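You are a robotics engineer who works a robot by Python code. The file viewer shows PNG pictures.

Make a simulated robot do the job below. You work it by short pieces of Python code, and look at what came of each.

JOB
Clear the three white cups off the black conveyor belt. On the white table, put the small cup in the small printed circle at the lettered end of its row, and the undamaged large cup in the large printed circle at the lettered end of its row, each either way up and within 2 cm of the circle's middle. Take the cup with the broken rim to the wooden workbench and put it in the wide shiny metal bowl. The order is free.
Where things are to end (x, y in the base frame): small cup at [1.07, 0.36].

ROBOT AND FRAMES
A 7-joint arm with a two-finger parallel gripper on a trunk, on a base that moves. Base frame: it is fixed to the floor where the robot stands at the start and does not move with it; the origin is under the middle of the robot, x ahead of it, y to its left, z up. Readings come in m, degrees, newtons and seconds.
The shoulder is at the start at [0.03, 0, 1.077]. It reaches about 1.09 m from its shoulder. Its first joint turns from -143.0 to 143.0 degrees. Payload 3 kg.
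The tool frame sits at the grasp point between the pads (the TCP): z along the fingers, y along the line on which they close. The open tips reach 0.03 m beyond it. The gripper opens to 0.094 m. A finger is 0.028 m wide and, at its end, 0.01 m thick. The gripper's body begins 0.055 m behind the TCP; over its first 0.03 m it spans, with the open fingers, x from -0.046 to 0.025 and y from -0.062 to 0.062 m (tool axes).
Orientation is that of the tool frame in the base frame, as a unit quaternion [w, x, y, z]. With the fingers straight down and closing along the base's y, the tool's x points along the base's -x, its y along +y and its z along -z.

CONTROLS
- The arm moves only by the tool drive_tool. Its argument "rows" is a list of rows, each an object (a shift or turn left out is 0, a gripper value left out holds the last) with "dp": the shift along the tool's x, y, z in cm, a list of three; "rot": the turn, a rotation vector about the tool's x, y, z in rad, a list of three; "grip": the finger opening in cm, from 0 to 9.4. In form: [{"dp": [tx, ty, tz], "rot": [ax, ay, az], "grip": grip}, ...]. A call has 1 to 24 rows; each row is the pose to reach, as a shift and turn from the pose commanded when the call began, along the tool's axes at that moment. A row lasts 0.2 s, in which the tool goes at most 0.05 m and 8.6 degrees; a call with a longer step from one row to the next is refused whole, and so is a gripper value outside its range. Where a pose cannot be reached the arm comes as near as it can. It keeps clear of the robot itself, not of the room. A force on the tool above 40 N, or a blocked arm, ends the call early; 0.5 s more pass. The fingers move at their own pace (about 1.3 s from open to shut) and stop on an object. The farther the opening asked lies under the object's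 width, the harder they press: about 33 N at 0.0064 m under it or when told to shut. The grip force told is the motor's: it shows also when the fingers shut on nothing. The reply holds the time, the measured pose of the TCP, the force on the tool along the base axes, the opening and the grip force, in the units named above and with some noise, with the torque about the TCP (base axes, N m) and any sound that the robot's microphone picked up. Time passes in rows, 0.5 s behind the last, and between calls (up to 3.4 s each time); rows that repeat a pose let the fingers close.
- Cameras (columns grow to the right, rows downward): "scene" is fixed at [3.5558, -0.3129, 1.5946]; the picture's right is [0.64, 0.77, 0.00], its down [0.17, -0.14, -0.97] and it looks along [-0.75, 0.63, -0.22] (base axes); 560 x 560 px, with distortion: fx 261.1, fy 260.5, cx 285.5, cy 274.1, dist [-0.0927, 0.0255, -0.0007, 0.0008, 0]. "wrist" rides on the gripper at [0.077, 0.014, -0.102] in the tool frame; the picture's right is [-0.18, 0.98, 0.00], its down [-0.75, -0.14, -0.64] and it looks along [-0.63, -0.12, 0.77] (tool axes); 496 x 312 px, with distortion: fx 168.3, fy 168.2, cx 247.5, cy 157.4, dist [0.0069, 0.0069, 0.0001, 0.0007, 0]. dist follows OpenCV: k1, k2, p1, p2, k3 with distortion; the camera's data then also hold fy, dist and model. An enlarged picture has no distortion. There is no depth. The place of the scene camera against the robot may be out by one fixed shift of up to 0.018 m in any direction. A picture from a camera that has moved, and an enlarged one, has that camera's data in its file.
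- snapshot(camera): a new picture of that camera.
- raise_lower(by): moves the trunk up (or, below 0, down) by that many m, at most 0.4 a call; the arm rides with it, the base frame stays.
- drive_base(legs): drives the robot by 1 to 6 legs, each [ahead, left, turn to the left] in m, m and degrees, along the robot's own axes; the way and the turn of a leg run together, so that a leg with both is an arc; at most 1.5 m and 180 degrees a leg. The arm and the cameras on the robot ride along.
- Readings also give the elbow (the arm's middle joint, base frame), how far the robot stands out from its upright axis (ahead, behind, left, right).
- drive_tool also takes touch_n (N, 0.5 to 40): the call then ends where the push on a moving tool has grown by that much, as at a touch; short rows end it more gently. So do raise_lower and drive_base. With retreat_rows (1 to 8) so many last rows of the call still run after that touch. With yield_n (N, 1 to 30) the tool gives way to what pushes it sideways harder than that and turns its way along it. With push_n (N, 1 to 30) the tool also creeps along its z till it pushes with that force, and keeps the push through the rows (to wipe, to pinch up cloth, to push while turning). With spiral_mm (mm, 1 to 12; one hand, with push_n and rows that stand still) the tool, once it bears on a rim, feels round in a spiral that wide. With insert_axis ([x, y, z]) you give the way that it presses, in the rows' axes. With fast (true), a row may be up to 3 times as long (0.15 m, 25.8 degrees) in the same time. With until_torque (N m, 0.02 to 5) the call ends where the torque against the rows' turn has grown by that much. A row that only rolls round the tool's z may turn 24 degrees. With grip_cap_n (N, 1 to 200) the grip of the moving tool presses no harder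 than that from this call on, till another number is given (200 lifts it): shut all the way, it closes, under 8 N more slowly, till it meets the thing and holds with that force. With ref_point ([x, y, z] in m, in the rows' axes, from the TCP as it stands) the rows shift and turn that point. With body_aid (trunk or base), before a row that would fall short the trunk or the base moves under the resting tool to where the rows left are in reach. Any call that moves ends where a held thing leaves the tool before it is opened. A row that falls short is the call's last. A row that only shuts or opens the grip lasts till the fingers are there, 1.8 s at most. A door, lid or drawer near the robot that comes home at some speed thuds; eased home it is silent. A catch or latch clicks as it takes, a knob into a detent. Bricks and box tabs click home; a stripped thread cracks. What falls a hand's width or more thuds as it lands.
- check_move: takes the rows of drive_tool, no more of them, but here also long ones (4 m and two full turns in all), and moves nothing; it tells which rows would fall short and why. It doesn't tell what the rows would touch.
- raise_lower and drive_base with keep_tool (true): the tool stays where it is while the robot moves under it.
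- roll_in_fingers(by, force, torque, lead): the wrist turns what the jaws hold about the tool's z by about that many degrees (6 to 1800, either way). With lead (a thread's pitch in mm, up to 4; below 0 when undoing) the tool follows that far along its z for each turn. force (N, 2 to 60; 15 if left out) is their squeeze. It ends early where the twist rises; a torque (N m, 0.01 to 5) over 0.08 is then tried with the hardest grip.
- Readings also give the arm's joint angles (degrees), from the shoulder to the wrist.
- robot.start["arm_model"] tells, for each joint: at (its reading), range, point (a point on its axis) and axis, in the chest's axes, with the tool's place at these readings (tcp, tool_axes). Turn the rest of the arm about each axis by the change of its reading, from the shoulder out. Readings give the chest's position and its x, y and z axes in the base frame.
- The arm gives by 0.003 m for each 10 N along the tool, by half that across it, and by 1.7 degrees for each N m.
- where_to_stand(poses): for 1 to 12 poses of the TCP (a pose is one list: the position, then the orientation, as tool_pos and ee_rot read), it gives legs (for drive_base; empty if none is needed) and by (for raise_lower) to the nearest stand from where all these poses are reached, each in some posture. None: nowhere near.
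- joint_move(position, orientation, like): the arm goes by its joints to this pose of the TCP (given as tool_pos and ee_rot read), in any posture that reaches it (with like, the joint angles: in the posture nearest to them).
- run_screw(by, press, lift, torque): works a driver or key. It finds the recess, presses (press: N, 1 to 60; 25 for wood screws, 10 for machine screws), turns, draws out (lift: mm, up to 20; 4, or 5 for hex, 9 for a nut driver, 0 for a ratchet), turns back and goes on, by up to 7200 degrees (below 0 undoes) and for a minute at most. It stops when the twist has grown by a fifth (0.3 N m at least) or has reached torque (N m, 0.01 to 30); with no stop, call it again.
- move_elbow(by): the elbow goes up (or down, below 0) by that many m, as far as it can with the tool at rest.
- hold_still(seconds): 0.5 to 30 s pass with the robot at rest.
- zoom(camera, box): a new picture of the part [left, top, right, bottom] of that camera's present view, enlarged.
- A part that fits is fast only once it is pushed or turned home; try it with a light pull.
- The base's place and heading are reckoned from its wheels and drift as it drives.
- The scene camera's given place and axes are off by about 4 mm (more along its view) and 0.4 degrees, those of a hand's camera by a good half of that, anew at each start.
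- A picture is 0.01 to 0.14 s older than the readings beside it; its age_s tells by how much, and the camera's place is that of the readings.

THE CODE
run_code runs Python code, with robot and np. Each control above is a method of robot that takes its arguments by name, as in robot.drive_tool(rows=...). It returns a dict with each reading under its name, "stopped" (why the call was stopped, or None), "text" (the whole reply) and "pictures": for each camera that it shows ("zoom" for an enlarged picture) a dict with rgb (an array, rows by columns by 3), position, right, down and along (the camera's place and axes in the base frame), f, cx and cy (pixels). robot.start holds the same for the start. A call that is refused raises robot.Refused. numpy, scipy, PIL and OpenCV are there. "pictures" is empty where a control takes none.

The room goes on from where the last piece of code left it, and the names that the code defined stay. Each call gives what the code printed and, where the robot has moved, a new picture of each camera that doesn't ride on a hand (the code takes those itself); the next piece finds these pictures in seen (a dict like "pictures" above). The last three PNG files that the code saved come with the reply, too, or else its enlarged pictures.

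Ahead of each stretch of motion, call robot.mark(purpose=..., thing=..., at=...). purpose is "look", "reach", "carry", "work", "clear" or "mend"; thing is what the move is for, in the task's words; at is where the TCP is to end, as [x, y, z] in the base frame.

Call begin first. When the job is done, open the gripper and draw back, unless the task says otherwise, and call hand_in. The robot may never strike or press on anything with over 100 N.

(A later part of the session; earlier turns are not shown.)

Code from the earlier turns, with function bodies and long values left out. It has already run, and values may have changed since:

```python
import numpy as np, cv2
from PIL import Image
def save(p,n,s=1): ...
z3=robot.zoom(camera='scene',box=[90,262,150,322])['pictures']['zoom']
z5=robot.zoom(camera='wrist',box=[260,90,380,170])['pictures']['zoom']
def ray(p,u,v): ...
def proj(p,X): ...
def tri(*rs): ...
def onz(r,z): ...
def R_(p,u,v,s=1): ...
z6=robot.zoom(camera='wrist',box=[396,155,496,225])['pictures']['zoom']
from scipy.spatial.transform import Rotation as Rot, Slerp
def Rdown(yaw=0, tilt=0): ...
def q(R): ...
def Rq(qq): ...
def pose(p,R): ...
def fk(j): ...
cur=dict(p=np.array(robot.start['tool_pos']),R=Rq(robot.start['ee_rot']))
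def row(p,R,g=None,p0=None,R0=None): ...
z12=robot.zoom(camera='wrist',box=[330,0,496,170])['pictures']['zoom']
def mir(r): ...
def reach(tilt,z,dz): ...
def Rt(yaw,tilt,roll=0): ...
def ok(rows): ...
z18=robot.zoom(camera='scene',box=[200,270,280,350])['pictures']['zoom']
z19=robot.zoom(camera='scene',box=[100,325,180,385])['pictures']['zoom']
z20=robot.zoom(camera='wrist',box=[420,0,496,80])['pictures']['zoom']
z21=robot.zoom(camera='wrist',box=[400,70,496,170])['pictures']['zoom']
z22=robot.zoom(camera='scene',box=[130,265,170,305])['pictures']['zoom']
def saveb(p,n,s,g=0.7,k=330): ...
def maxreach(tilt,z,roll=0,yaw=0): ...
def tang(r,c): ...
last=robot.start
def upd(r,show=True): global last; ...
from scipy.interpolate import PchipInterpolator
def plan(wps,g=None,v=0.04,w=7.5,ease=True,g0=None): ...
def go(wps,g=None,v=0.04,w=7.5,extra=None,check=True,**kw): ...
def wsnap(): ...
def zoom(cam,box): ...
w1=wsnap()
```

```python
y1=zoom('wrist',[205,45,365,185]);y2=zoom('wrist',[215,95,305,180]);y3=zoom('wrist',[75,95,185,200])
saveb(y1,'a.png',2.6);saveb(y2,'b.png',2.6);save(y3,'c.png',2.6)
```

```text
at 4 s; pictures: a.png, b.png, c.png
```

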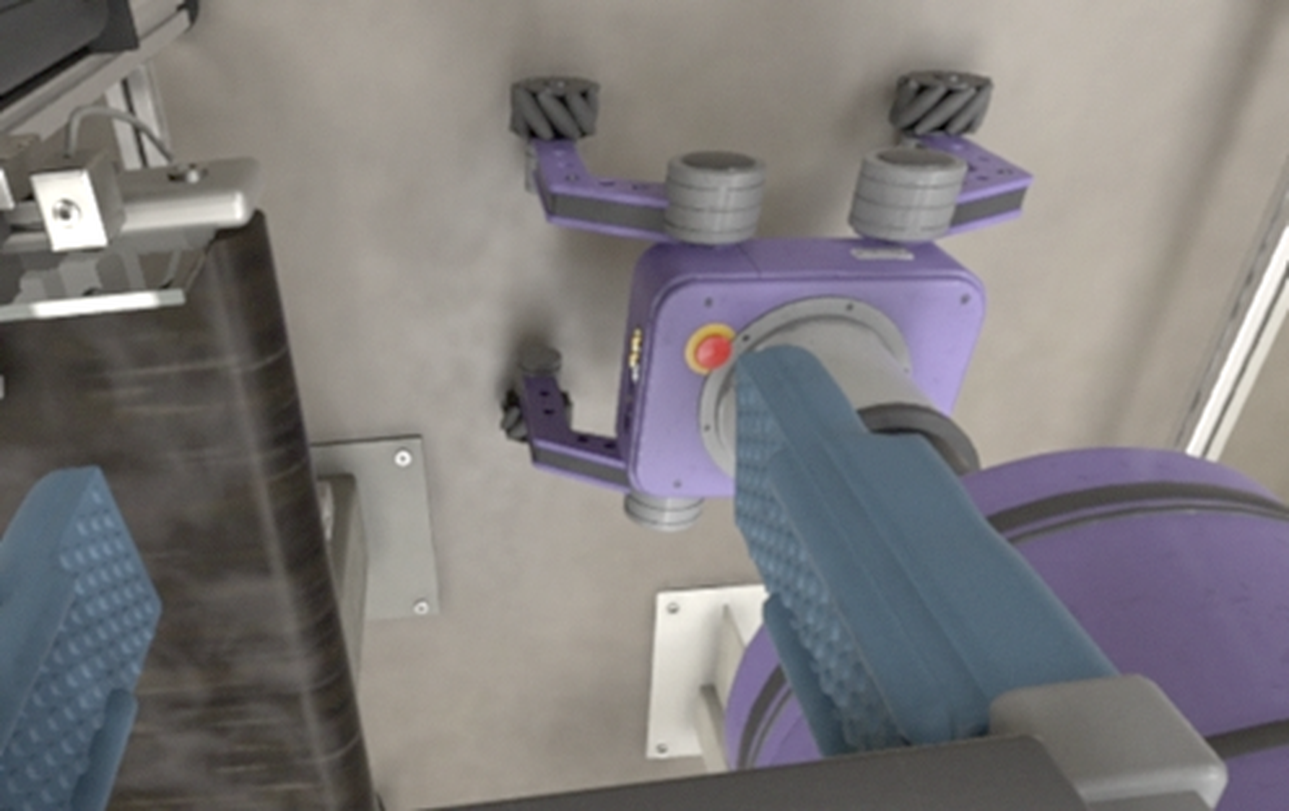

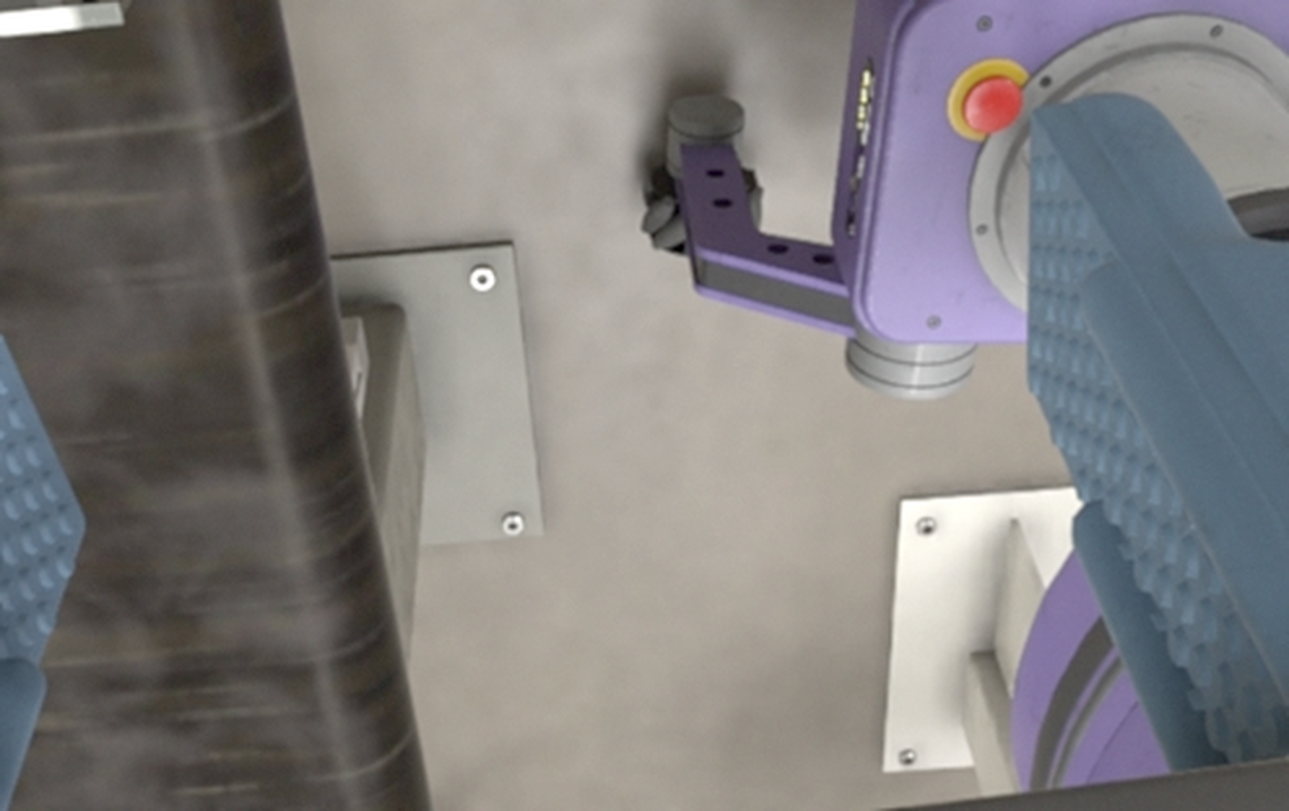

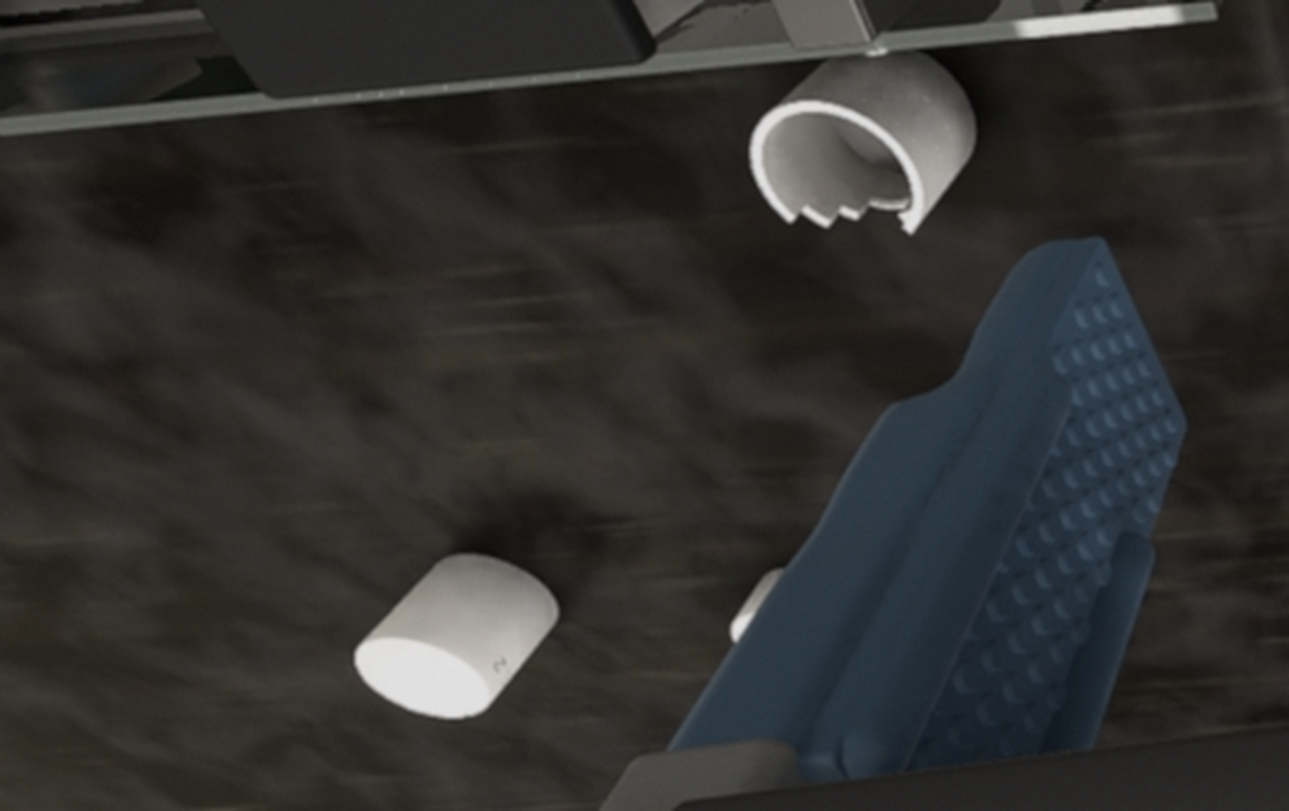

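```python
f=lambda p,u,v,z:onz(R_(p,u,v,2.6),z)
print('FR wheel',f(y1,511,88,.05),f(y1,511,128,.05),f(y1,600,88,.05),f(y1,598,128,.05))
print('RR wheel',f(y1,896,82,.05),f(y1,890,122,.05),f(y1,993,82,.05),f(y1,982,122,.05))
print('FL wheel',f(y2,645,185,.05),f(y2,648,235,.05),f(y2,762,190,.05),'motor',f(y2,705,117,.05))
print('plate',f(y2,513,244,.01),f(y2,543,533,.01),f(y2,335,258,.01),'rack',f(y2,901,499,.01),f(y2,884,771,.01),f(y2,1070,489,.01))
print('col',f(y2,403,308,.01),'belt end',f(y1,265,218,.81),f(y1,372,790,.81))
print('knee',f(y1,548,205,.2),f(y1,533,455,.2),f(y1,1028,195,.2))
print('large top',tri(R_(y3,423,678,2.6),R_(z3,559,444,1.6)))
print('broken top',tri(R_(y3,836,172,2.6),R_(z5,219,303,2)))
def cyl(p,c,r,z0,z1,s):
    a=np.linspace(0,2*np.pi,48)
    return [(proj(p,np.c_[c[0]+r*np.cos(a),c[1]+r*np.sin(a),np.full(48,z)])+.5)*s-.5 for z in (z0,z1)]
from scipy.optimize import least_squares
def sil(p,seed,th=95):
    g=cv2.resize(cv2.cvtColor(p['rgb'],cv2.COLOR_RGB2GRAY),None,fx=3,fy=3,interpolation=cv2.INTER_CUBIC)
    r=cv2.resize(p['rgb'][...,0],None,fx=3,fy=3,interpolation=cv2.INTER_CUBIC)
    m=((g>th)&(r>th)).astype('uint8');m=cv2.morphologyEx(m,cv2.MORPH_OPEN,np.ones((3,3)))
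    n,l=cv2.connectedComponents(m);k=l[int(seed[1]*3),int(seed[0]*3)];assert k>0
    yy,xx=np.nonzero(l==k);return (np.c_[xx,yy]+.5)/3-.5
DIRS=np.c_[np.cos(np.radians(np.arange(0,360,10))),np.sin(np.radians(np.arange(0,360,10)))]
def fitcyl(views,x0,fix={}):
    H=[(p,(pts@DIRS.T).max(0)) for p,pts in views]
    def res(x):
        o=[]
        for p,h in H:
            P=np.vstack(cyl(p,x[:2],x[2],x[3],x[4],1))
            o.append(((P@DIRS.T).max(0)-h)*np.linalg.norm(np.array(p['position'])-[x[0],x[1],x[3]])/p['f']*1000)
        return np.concatenate(o+[[ (x[k]-v)*1e5 for k,v in fix.items()]])
    r=least_squares(res,x0,loss='soft_l1',f_scale=0.5,x_scale=0.01);return r.x,np.median(np.abs(r.fun))
for zb in (0.83,0.835,0.84):
    print(zb,'L',fitcyl([(y3,sil(y3,(423/2.6,678/2.6)))],[.82,0,.025,zb,.89],{3:zb}),'S',fitcyl([(z5,sil(z5,(420,222)))],[.7,0,.02,zb,.87],{3:zb}),'B',fitcyl([(z5,sil(z5,(105,105),70))],[.58,-.23,.025,zb,.89],{3:zb}))
```

```text
FR wheel [ 0.2698 -0.2045  0.05  ] [ 0.2683 -0.1647  0.05  ] [ 0.1716 -0.2031  0.05  ] [ 0.17   -0.1633  0.05  ]
RR wheel [-0.1534 -0.2042  0.05  ] [-0.1581 -0.1647  0.05  ] [-0.26   -0.2027  0.05  ] [-0.2616 -0.1632  0.05  ]
FL wheel [0.2675 0.1658 0.05  ] [0.2635 0.2108 0.05  ] [0.1713 0.1716 0.05  ] motor [0.2216 0.1084 0.05  ]
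plate [0.3774 0.2382 0.01  ] [0.3538 0.5544 0.01  ] [0.5331 0.2494 0.01  ] rack [0.0039 0.5174 0.01  ] [-0.0281  0.8977  0.01  ] [-0.1587  0.5076  0.01  ]
col [0.4768 0.2997 0.01  ] belt end [ 0.4322 -0.2859  0.81  ] [0.4037 0.0975 0.81  ]
knee [ 0.2377 -0.123   0.2   ] [0.2379 0.1666 0.2   ] [-0.2571 -0.1257  0.2   ]
large top (array([0.8479, 0.0007, 0.8971]), [0.0008562592349965562, 0.0008562592349964842])
broken top (array([ 0.5727, -0.2396,  0.9099]), [0.001881384737925055, 0.001881384737925086])
0.83 L (array([0.8679, 0.0188, 0.027 , 0.83  , 0.8832]), np.float64(0.2553850957656996)) S (array([0.7152, 0.0091, 0.0194, 0.83  , 0.858 ]), np.float64(0.21843983636146555)) B (array([ 0.5918, -0.2328,  0.0269,  0.83  ,  0.8785]), np.float64(0.9321236114762735))
0.835 L (array([0.8621, 0.0139, 0.0267, 0.835 , 0.8876]), np.float64(0.25243784686679843)) S (array([0.7111, 0.0058, 0.0192, 0.835 , 0.8627]), np.float64(0.21590991239915164)) B (array([ 0.589 , -0.2335,  0.0266,  0.835 ,  0.8829]), np.float64(0.9228911800326602))
0.84 L (array([0.8564, 0.009 , 0.0264, 0.84  , 0.892 ]), np.float64(0.2494928103676078)) S (array([0.7069, 0.0025, 0.019 , 0.84  , 0.8674]), np.float64(0.21338271728731345)) B (array([ 0.5862, -0.2341,  0.0263,  0.84  ,  0.8874]), np.float64(0.9136857688720248))
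at 4 s; pictures: none, as the robot has not moved
```

```python
def rect(x0,x1,y0,y1,n=8):
    t=np.linspace(0,1,n);return np.vstack([np.c_[x0+(x1-x0)*t,np.full(n,y0)],np.c_[x0+(x1-x0)*t,np.full(n,y1)],np.c_[np.full(n,x0),y0+(y1-y0)*t],np.c_[np.full(n,x1),y0+(y1-y0)*t]])
W=np.vstack([np.vstack([rect(.165,.267,.16,.225),rect(.19,.245,.10,.16)])*[sx,sy] for sx in(1,-1) for sy in (1,-1)])
def R2(a):a=np.radians(a);return np.array([[np.cos(a),-np.sin(a)],[np.sin(a),np.cos(a)]])
def dbox(P,o,sx,sy,a=4.4):
    Q=(np.atleast_2d(P)-o)@R2(a);c=np.array([sx,sy])/2;d=np.abs(Q-c)-np.abs(c)
    return (np.linalg.norm(np.maximum(d,0),axis=1)+np.minimum(d.max(1),0)).min()
def clear(x,y,h):
    P=W@R2(h).T+[x,y]
    return np.array([dbox(P,[.374,.230],.35,.33),dbox(P,[.004,.508],-.26,.39),dbox([x,y],[.395,.18],1.2,-.5)-.172,np.linalg.norm(P-[.60,.183],axis=1).min()-.035])
best=[]
for x in np.arange(.14,.24,.005):
  for y in np.arange(.12,.30,.005):
    D=np.hypot(1.12-x,.471-y)
    for h in range(15,60,3):
        best.append((D,clear(x,y,h).min(),x,y,h))
best=np.array(best)
for Dm in (.95,.96,.965,.97,.975,.98,.99):
    b=best[best[:,0]<=Dm];b=b[b[:,1].argmax()];print(Dm,b,clear(*b[2:]))
print(clear(.15,.225,15),clear(.15,.525,-15))
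y4=zoom('scene',[62,240,108,286]);save(y4,'a.png',1.8)
```

```text
0.95 [ 0.949   0.0019  0.22    0.17   36.    ] [0.0019 0.2251 0.0033 0.0132]
0.96 [ 0.9586  0.008   0.215   0.155  36.    ] [0.008  0.2248 0.0094 0.026 ]
0.965 [ 0.965   0.0134  0.21    0.15   36.    ] [0.0134 0.2218 0.0148 0.033 ]
0.97 [ 0.9697  0.0184  0.205   0.15   36.    ] [0.0184 0.2171 0.0197 0.037 ]
0.975 [ 0.9744  0.0232  0.2     0.15   36.    ] [0.0232 0.2125 0.0247 0.041 ]
0.98 [ 0.9794  0.0246  0.2     0.135  39.    ] [0.0246 0.2055 0.0259 0.0391]
0.99 [ 0.9888  0.0345  0.19    0.135  36.    ] [0.0345 0.2095 0.0358 0.058 ]
[-0.0093  0.1026  0.0771  0.1218] [-0.0057 -0.0518  0.2511  0.2212]
at 4 s; pictures: a.png
```

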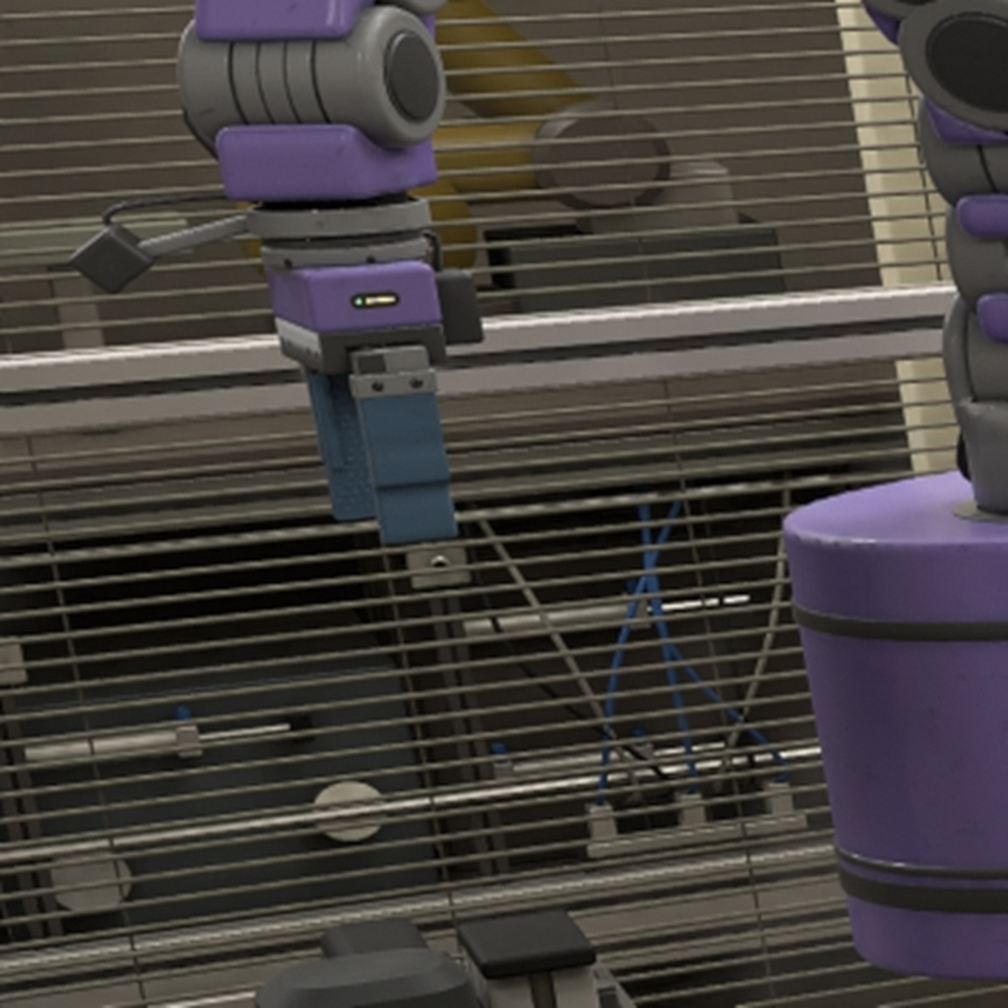

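```python
W=np.vstack([rect(.181,.251,.158,.218)*[sx,sy] for sx in(1,-1) for sy in (1,-1)])
best=[]
for x in np.arange(.14,.24,.005):
  for y in np.arange(.12,.30,.005):
    D=np.hypot(1.12-x,.471-y)
    for h in range(15,60,2):
        best.append((D,clear(x,y,h).min(),x,y,h))
best=np.array(best)
for Dm in (.95,.96,.965,.97,.975,.98,.99):
    b=best[best[:,0]<=Dm];b=b[b[:,1].argmax()];print(Dm,b,clear(*b[2:]))
print('circles by wrist only',onz(R_(z6,382,405,2),.845),onz(R_(z6,596,437,2),.845))
print('belt end w0',[onz(R_(z12,u,v,2.4),.81) for u,v in ((112,268),(600,120),(1000,5))])
print(robot.check_move(rows=[row([0.5,-0.2,1.12],Rt(5,20,-140)),row([0.62,-0.02,0.95],Rt(13,52,-180)),row([0.695,0,0.877],Rt(13,52,-180))])['text'])
```

```text
0.95 [ 0.9453  0.0163  0.21    0.215  33.    ] [0.0199 0.2032 0.0163 0.0274]
0.96 [ 0.9598  0.0259  0.195   0.215  31.    ] [0.0259 0.1929 0.031  0.0467]
0.965 [ 0.9646  0.0297  0.19    0.215  31.    ] [0.0297 0.1925 0.036  0.0514]
0.97 [ 0.9687  0.034   0.19    0.2    33.    ] [0.0344 0.2166 0.034  0.0509]
0.975 [ 0.9749  0.0385  0.185   0.195  33.    ] [0.039  0.2164 0.0385 0.0573]
0.98 [ 0.9797  0.0424  0.18    0.195  31.    ] [0.0424 0.2117 0.0435 0.0682]
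0.99 [ 0.9893  0.0481  0.17    0.195  31.    ] [0.0481 0.2109 0.0535 0.0772]
circles by wrist only [1.0757 0.3557 0.845 ] [1.1237 0.4706 0.845 ]
belt end w0 [array([ 0.4281, -0.2898,  0.81  ]), array([ 0.4087, -0.0388,  0.81  ]), array([0.3979, 0.1335, 0.81  ])]
every row is in reach
at 4 s; pictures: scene
```

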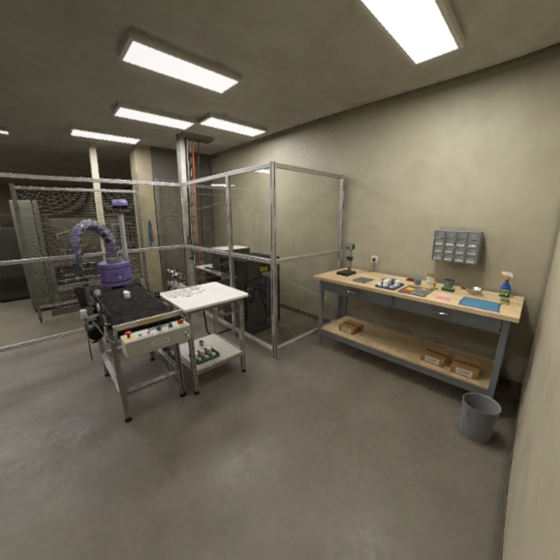

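```python
Rs_=Rt(13,45,-180)
robot.mark(purpose='reach',thing='small cup',at=[0.69,-0.003,0.881])
go([([0.53,-0.16,1.09],Rt(5,20,-145)),([0.66,-0.01,0.94],Rs_)],g=7)
w2=wsnap();save(w2,'a.png',2)
u,v=proj(w2,[0.703,0,0.86])[0];s1=zoom('wrist',[u-48,v-36,u+48,v+36]);save(s1,'b.png',2)
s2=zoom('scene',[95,262,155,322]);save(s2,'c.png',1.6)
```

```text
{'stopped': None, 'time_s': 8.1, 'tool_pos': [0.6607, -0.0082, 0.9391], 'ee_rot': [-0.043, 0.918, 0.102, 0.381], 'ft_force': [-0.7, 0.2, -0.6], 'width': 0.0702, 'gripper_force': 0.0, 'joint angles': [16.8, 18.1, -17.4, 27.7, -22.1, -13.1, -148.6], 'trunk travel left (down, up)': [-0.169, 0.221], 'robot x, y, heading': [-0.0007, -0.0031, -0.0], 'stands out': [0.701, 0.265, 0.235, 0.235]}
at 8 s; pictures: scene, a.png, b.png, c.png
```

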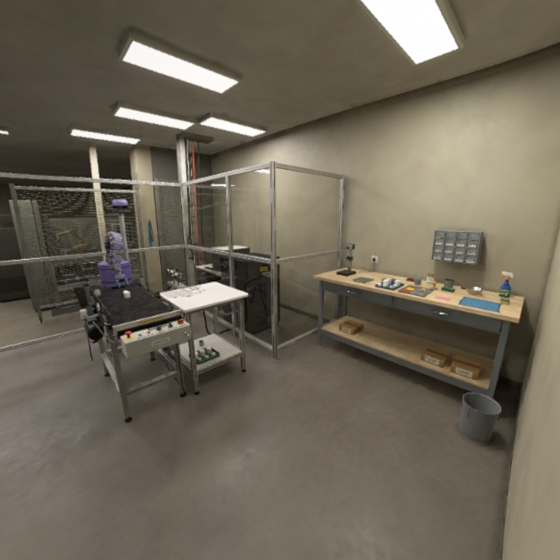

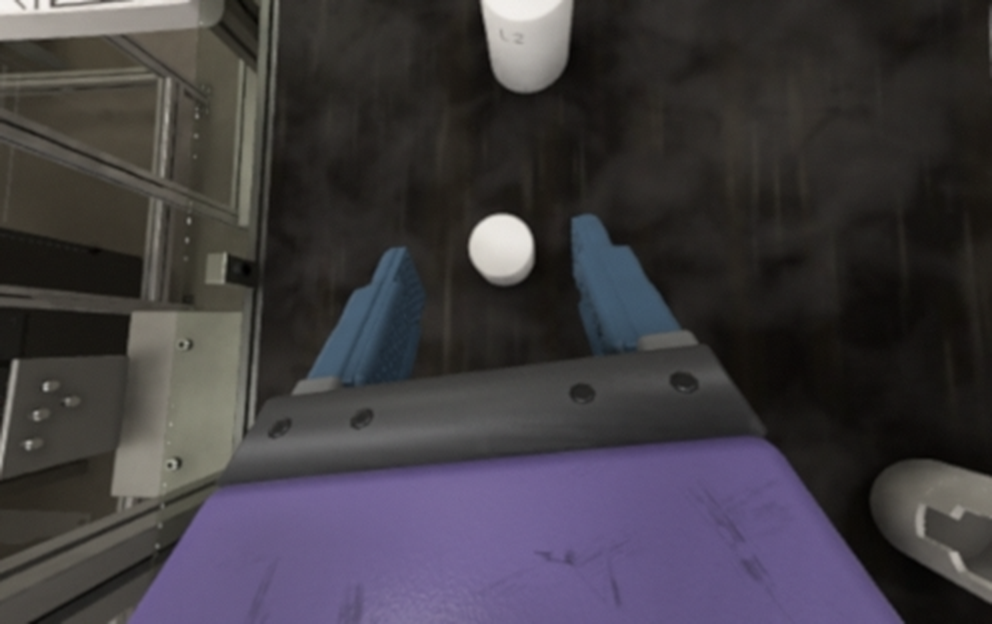

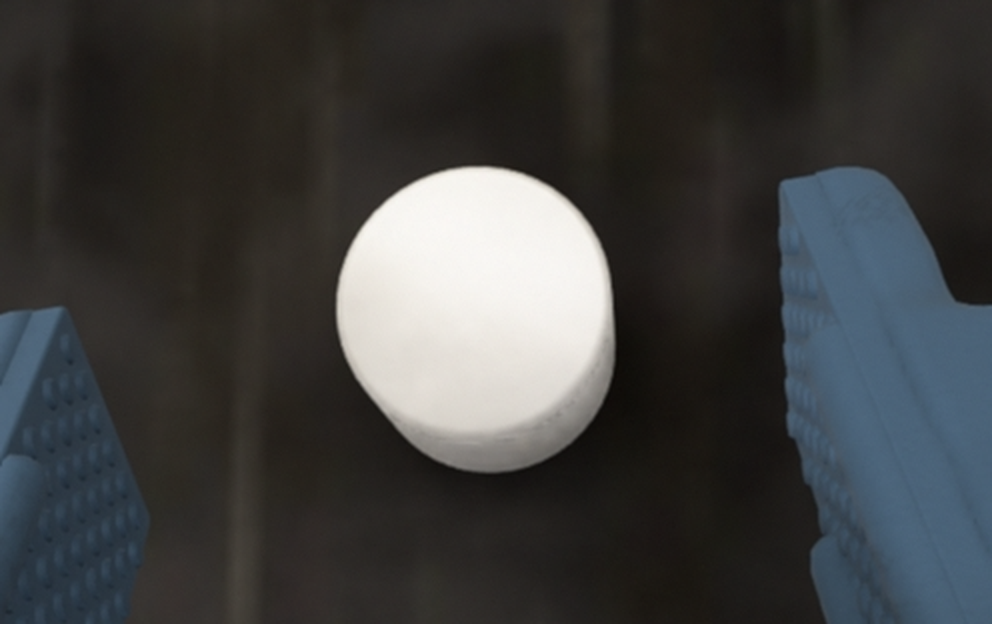

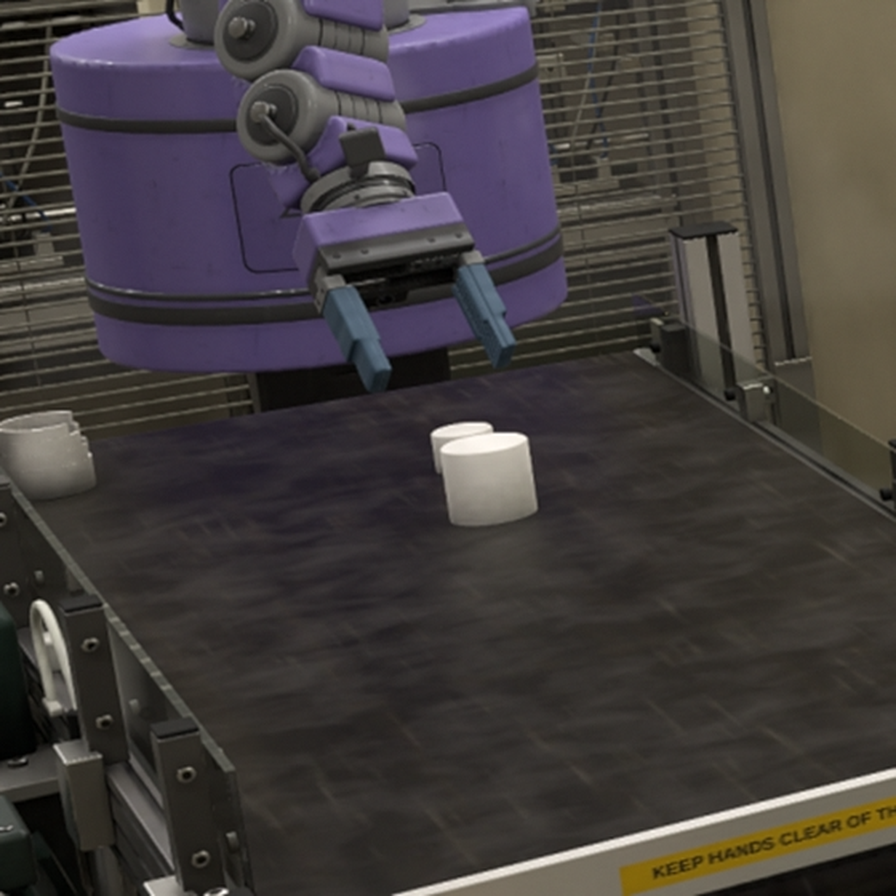

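```python
vS=[(z5,sil(z5,(420,222))),(s1,sil(s1,(237,150)))]
print(fitcyl(vS,[.7,0,.02,.84,.87]))
for zb in (.838,.842,.846): print(fitcyl(vS[1:],[.7,0,.02,zb,.87],{3:zb}))
print('large near base',[onz(R_(w2,527,93,2),z) for z in (.838,.842,.846)])
print('broken base edge',[onz(R_(w2,870,500,2),z) for z in (.838,.842,.846)])
print(w2['position'],last['chest position'],last['chest axes'])
```

```text
(array([0.7043, 0.0014, 0.0191, 0.8426, 0.8692]), np.float64(1.0753731314775745))
(array([0.7036, 0.0039, 0.0198, 0.838 , 0.8653]), np.float64(0.03781692018222185))
(array([0.7026, 0.0034, 0.0195, 0.842 , 0.8689]), np.float64(0.03714756476491581))
(array([0.7016, 0.0029, 0.0191, 0.846 , 0.8724]), np.float64(0.036478706727850516))
large near base [array([ 0.8235, -0.0007,  0.838 ]), array([ 0.8204, -0.0012,  0.842 ]), array([ 0.8173, -0.0016,  0.846 ])]
broken base edge [array([ 0.5758, -0.2157,  0.838 ]), array([ 0.577 , -0.2124,  0.842 ]), array([ 0.5783, -0.209 ,  0.846 ])]
[ 0.6467 -0.0252  1.0674] [0.0032, 0.0004, 1.1605] [[1.0, 0.0, -0.0027], [0.0, 1.0, -0.0004], [0.0027, 0.0004, 1.0]]
at 8 s; pictures: none, as the robot has not moved
```

```python
def dirv(a): return np.array([np.cos(np.radians(a)),np.sin(np.radians(a)),0])
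pS=np.array([0.7025,0.003,0.880])-0.012*dirv(13)
robot.mark(purpose='reach',thing='small cup',at=pS.tolist())
go([(pS,Rs_)],g=7,v=0.02,extra=[7,0,0],grip_cap_n=15)
gS=(cur['p'].copy(),cur['R'])
w3=wsnap();save(w3,'a.png',2)
s2=zoom('scene',[105,272,150,317]);save(s2,'b.png',1.6)
```

```text
{'stopped': None, 'time_s': 11.9, 'tool_pos': [0.6922, -0.0015, 0.881], 'ee_rot': [-0.044, 0.918, 0.108, 0.378], 'ft_force': [1.6, 0.2, 2.4], 'width': 0.0363, 'gripper_force': 13.2, 'joint angles': [23.8, 21.9, -21.6, 23.6, -16.9, -11.0, -151.6], 'trunk travel left (down, up)': [-0.169, 0.221], 'robot x, y, heading': [-0.0007, -0.0031, -0.0], 'stands out': [0.728, 0.265, 0.235, 0.235]}
at 12 s; pictures: scene, a.png, b.png
```

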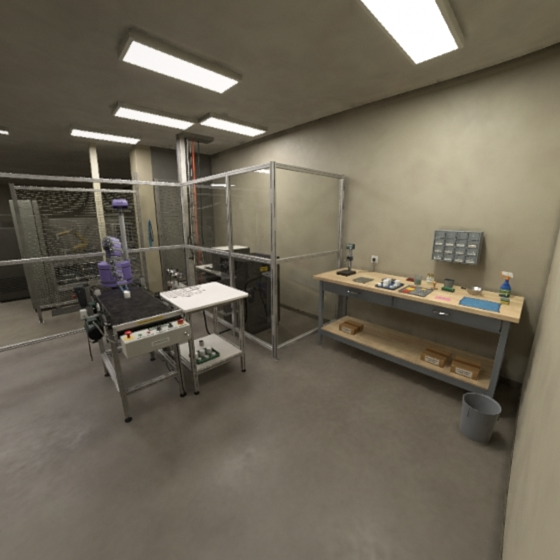

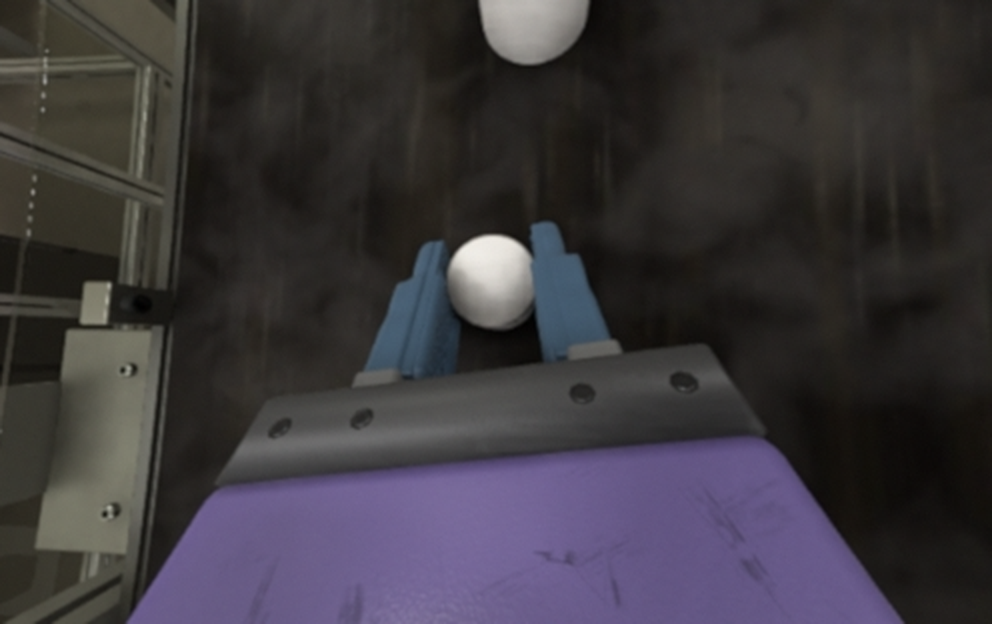

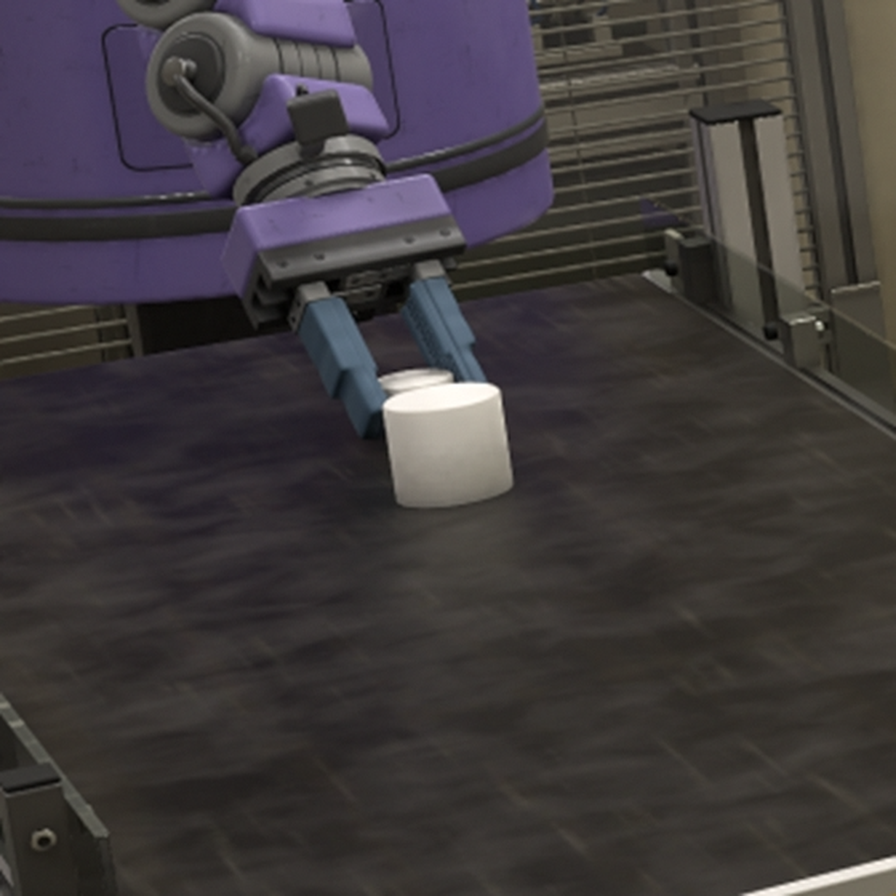

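```python
robot.mark(purpose='carry',thing='small cup',at=[1.062,0.353,0.882])
go([([0.695,-0.01,0.94],Rs_),([0.73,-0.12,1.0],Rt(4,45,-180))])
if last['width']>0.03:
    upd(robot.drive_base(legs=[[0.17,0.10,32]]))
w4=wsnap();save(w4,'a.png',2.4)
s2=zoom('scene',[95,240,195,340]);save(s2,'b.png',1.8)
print(last['chest position'],last['chest axes'])
```

```text
{'stopped': None, 'time_s': 13.6, 'tool_pos': [0.7305, -0.123, 1.0009], 'ee_rot': [-0.013, 0.923, 0.033, 0.384], 'ft_force': [0.0, 0.0, 0.1], 'width': 0.0358, 'gripper_force': 14.9, 'joint angles': [21.4, 18.5, -7.5, 22.8, -49.1, -6.7, -135.8], 'trunk travel left (down, up)': [-0.169, 0.221], 'robot x, y, heading': [-0.0007, -0.0031, -0.0], 'stands out': [0.763, 0.265, 0.235, 0.235]}
{'stopped': None, 'time_s': 16.0, 'tool_pos': [0.8187, 0.4251, 1.0009], 'ee_rot': [-0.121, 0.878, 0.283, 0.366], 'ft_force': [0.5, 0.5, -0.3], 'width': 0.0358, 'gripper_force': 15.0, 'joint angles': [21.4, 18.5, -7.5, 22.9, -48.7, -6.8, -135.9], 'trunk travel left (down, up)': [-0.168, 0.222], 'robot x, y, heading': [0.1356, 0.1444, 31.5], 'stands out': [0.763, 0.286, 0.262, 0.263]}
[0.1366, 0.144, 1.1608] [[0.8504, 0.5261, -0.0028], [-0.5261, 0.8504, 0.0005], [0.0026, 0.0011, 1.0]]
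at 16 s; pictures: scene, a.png, b.png
```

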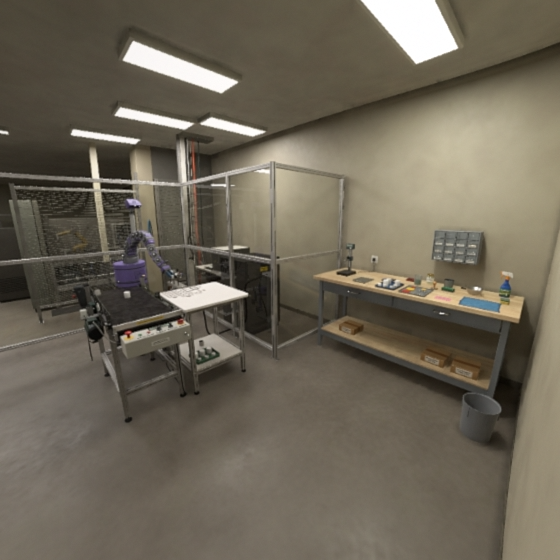

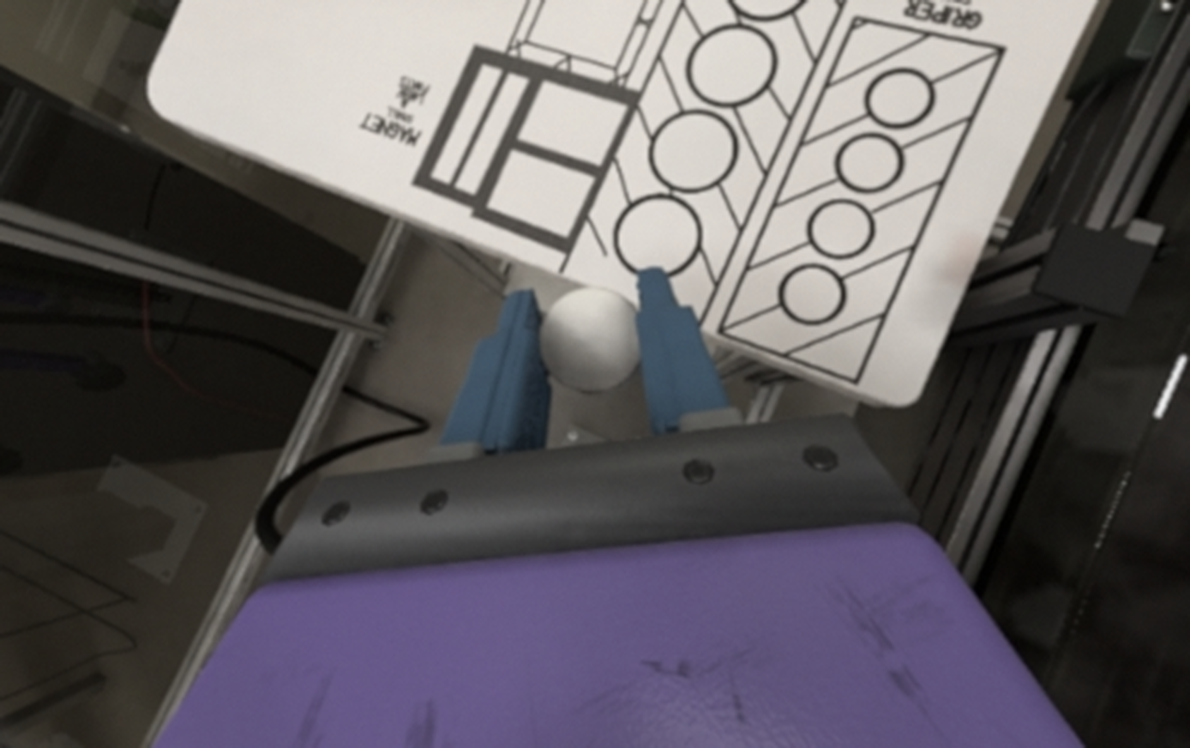

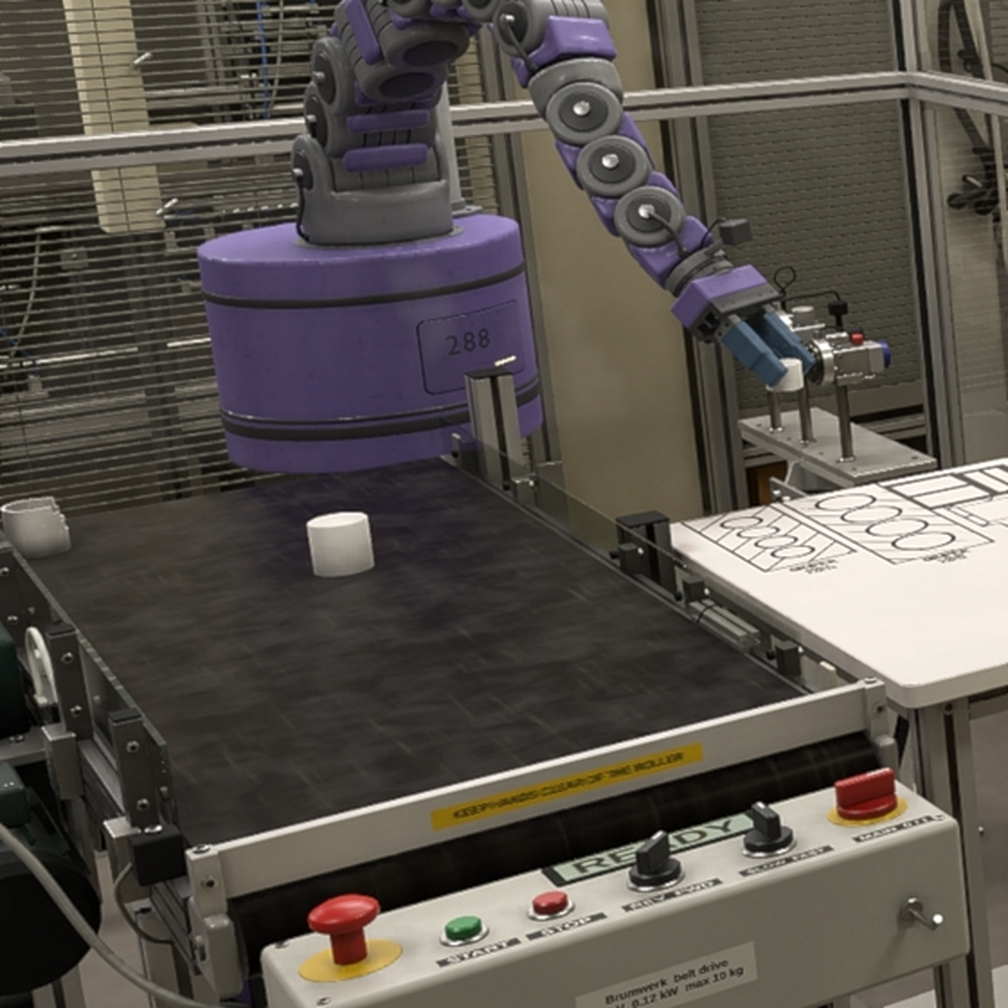

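```python
for z in (.840,.845,.85):
    print(z,'s4',onz(R_(w4,900,98,2.4),z),'s1',onz(R_(w4,812,294,2.4),z),'l1',onz(R_(w4,657,236,2.4),z),'corner',onz(R_(w4,1003,49,2.4),z))
print('w0',[onz(R_(z6,u,v,2),.845) for u,v in ((382,405),(520,205),(833,157),(243,474))])
print('chest',[tang(R_(s2,u,v,1.8),(0.1366,0.144)) for u,v in ((198,256),(519,225))])
print([clear(.1356+t*(.19-.1356),.1444+t*(.205-.1444),31.5) for t in (0,.5,1)])
```

```text
0.84 s4 [1.0783 0.3521 0.84  ] s1 [0.9335 0.3422 0.84  ] l1 [0.9264 0.455  0.84  ] corner [1.1285 0.3107 0.84  ]
0.845 s4 [1.0737 0.3529 0.845 ] s1 [0.9314 0.3432 0.845 ] l1 [0.9244 0.4541 0.845 ] corner [1.1229 0.3122 0.845 ]
0.85 s4 [1.069  0.3538 0.85  ] s1 [0.9293 0.3442 0.85  ] l1 [0.9224 0.4531 0.85  ] corner [1.1174 0.3138 0.85  ]
w0 [array([1.0757, 0.3557, 0.845 ]), array([0.9334, 0.3453, 0.845 ]), array([0.9254, 0.4549, 0.845 ]), array([1.126, 0.315, 0.845])]
chest [(-0.16282481323395337, 1.0591380106901989), (0.17647682950889654, 1.0649968196304236)]
[array([0.0928, 0.1911, 0.0894, 0.1301]), array([0.0634, 0.2061, 0.0603, 0.0912]), array([0.0339, 0.2048, 0.0345, 0.0534])]
at 16 s; pictures: none, as the robot has not moved
```

```python
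upd(robot.drive_base(legs=[[0.0745,0.023,0]]))
w5=wsnap();save(w5,'a.png',2.4)
print(proj(w5,[[1.0737,.3529,.845],[1.121,.468,.845]])*2.4)
Rp=Rt(24,45,-180)
print(robot.check_move(rows=plan([([1.04,.36,.95],Rp),([1.062,.348,.882],Rp)]))['text'])
```

```text
{'stopped': None, 'time_s': 17.5, 'tool_pos': [0.8691, 0.4816, 1.0004], 'ee_rot': [-0.121, 0.878, 0.283, 0.366], 'ft_force': [-0.7, -0.5, -0.1], 'width': 0.0358, 'gripper_force': 15.1, 'joint angles': [21.4, 18.5, -7.5, 22.9, -48.8, -6.8, -135.9], 'trunk travel left (down, up)': [-0.168, 0.222], 'robot x, y, heading': [0.1822, 0.2007, 31.8], 'stands out': [0.763, 0.297, 0.271, 0.27]}
[[951.1729 200.2004]
 [813.4234  75.5432]]
every row is in reach
at 18 s; pictures: scene, a.png
```

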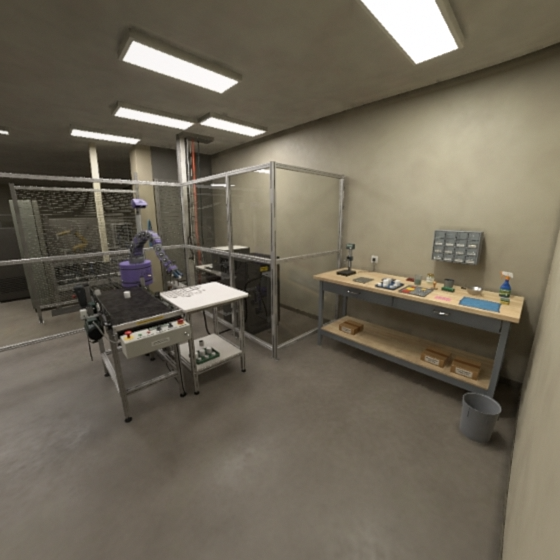

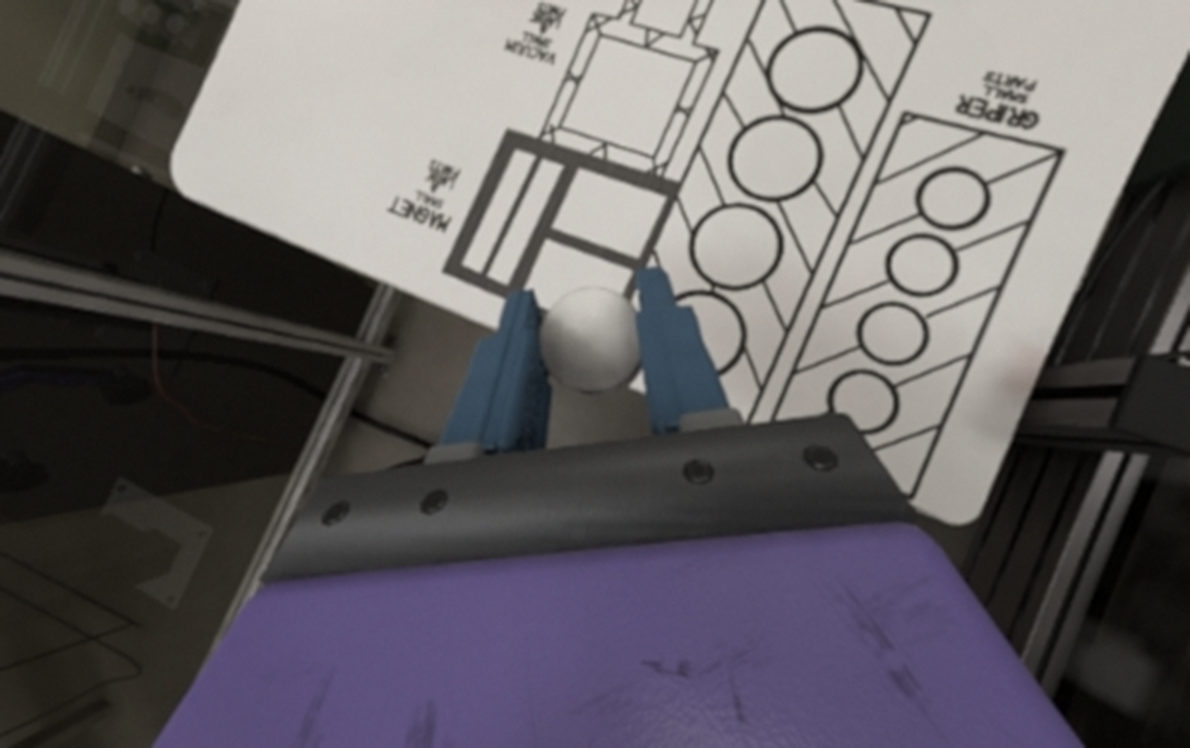

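```python
cS=onz(R_(w5,953,198,2.4),.845);cL=onz(R_(w5,815,69,2.4),.845);print(cS,cL)
pP=cS-0.011*dirv(24);pP[2]=0.882
robot.mark(purpose='carry',thing='small cup',at=pP.tolist())
go([([1.0,.375,.975],Rt(27,45,-180)),(pP+[-.012,-.003,.04],Rp)],v=0.035)
w6=wsnap();save(w6,'a.png',2.4)
s3=zoom('wrist',[190,80,300,190]);save(s3,'b.png',2)
s2=zoom('scene',[150,265,200,315]);save(s2,'c.png',1.6)
print(proj(w6,[cS,cL])*2.4)
```

```text
[1.0757 0.3532 0.845 ] [1.1259 0.4698 0.845 ]
{'stopped': None, 'time_s': 20.0, 'tool_pos': [1.0534, 0.344, 0.9209], 'ee_rot': [-0.078, 0.904, 0.192, 0.373], 'ft_force': [0.2, 1.5, 0.7], 'width': 0.0358, 'gripper_force': 15.1, 'joint angles': [22.3, 30.1, 3.5, 6.7, -141.7, -8.2, -51.4], 'trunk travel left (down, up)': [-0.168, 0.222], 'robot x, y, heading': [0.1821, 0.2007, 31.8], 'stands out': [0.849, 0.297, 0.271, 0.383]}
[[609.7764 333.2785]
 [434.4018 194.034 ]]
at 20 s; pictures: scene, a.png, b.png, c.png
```

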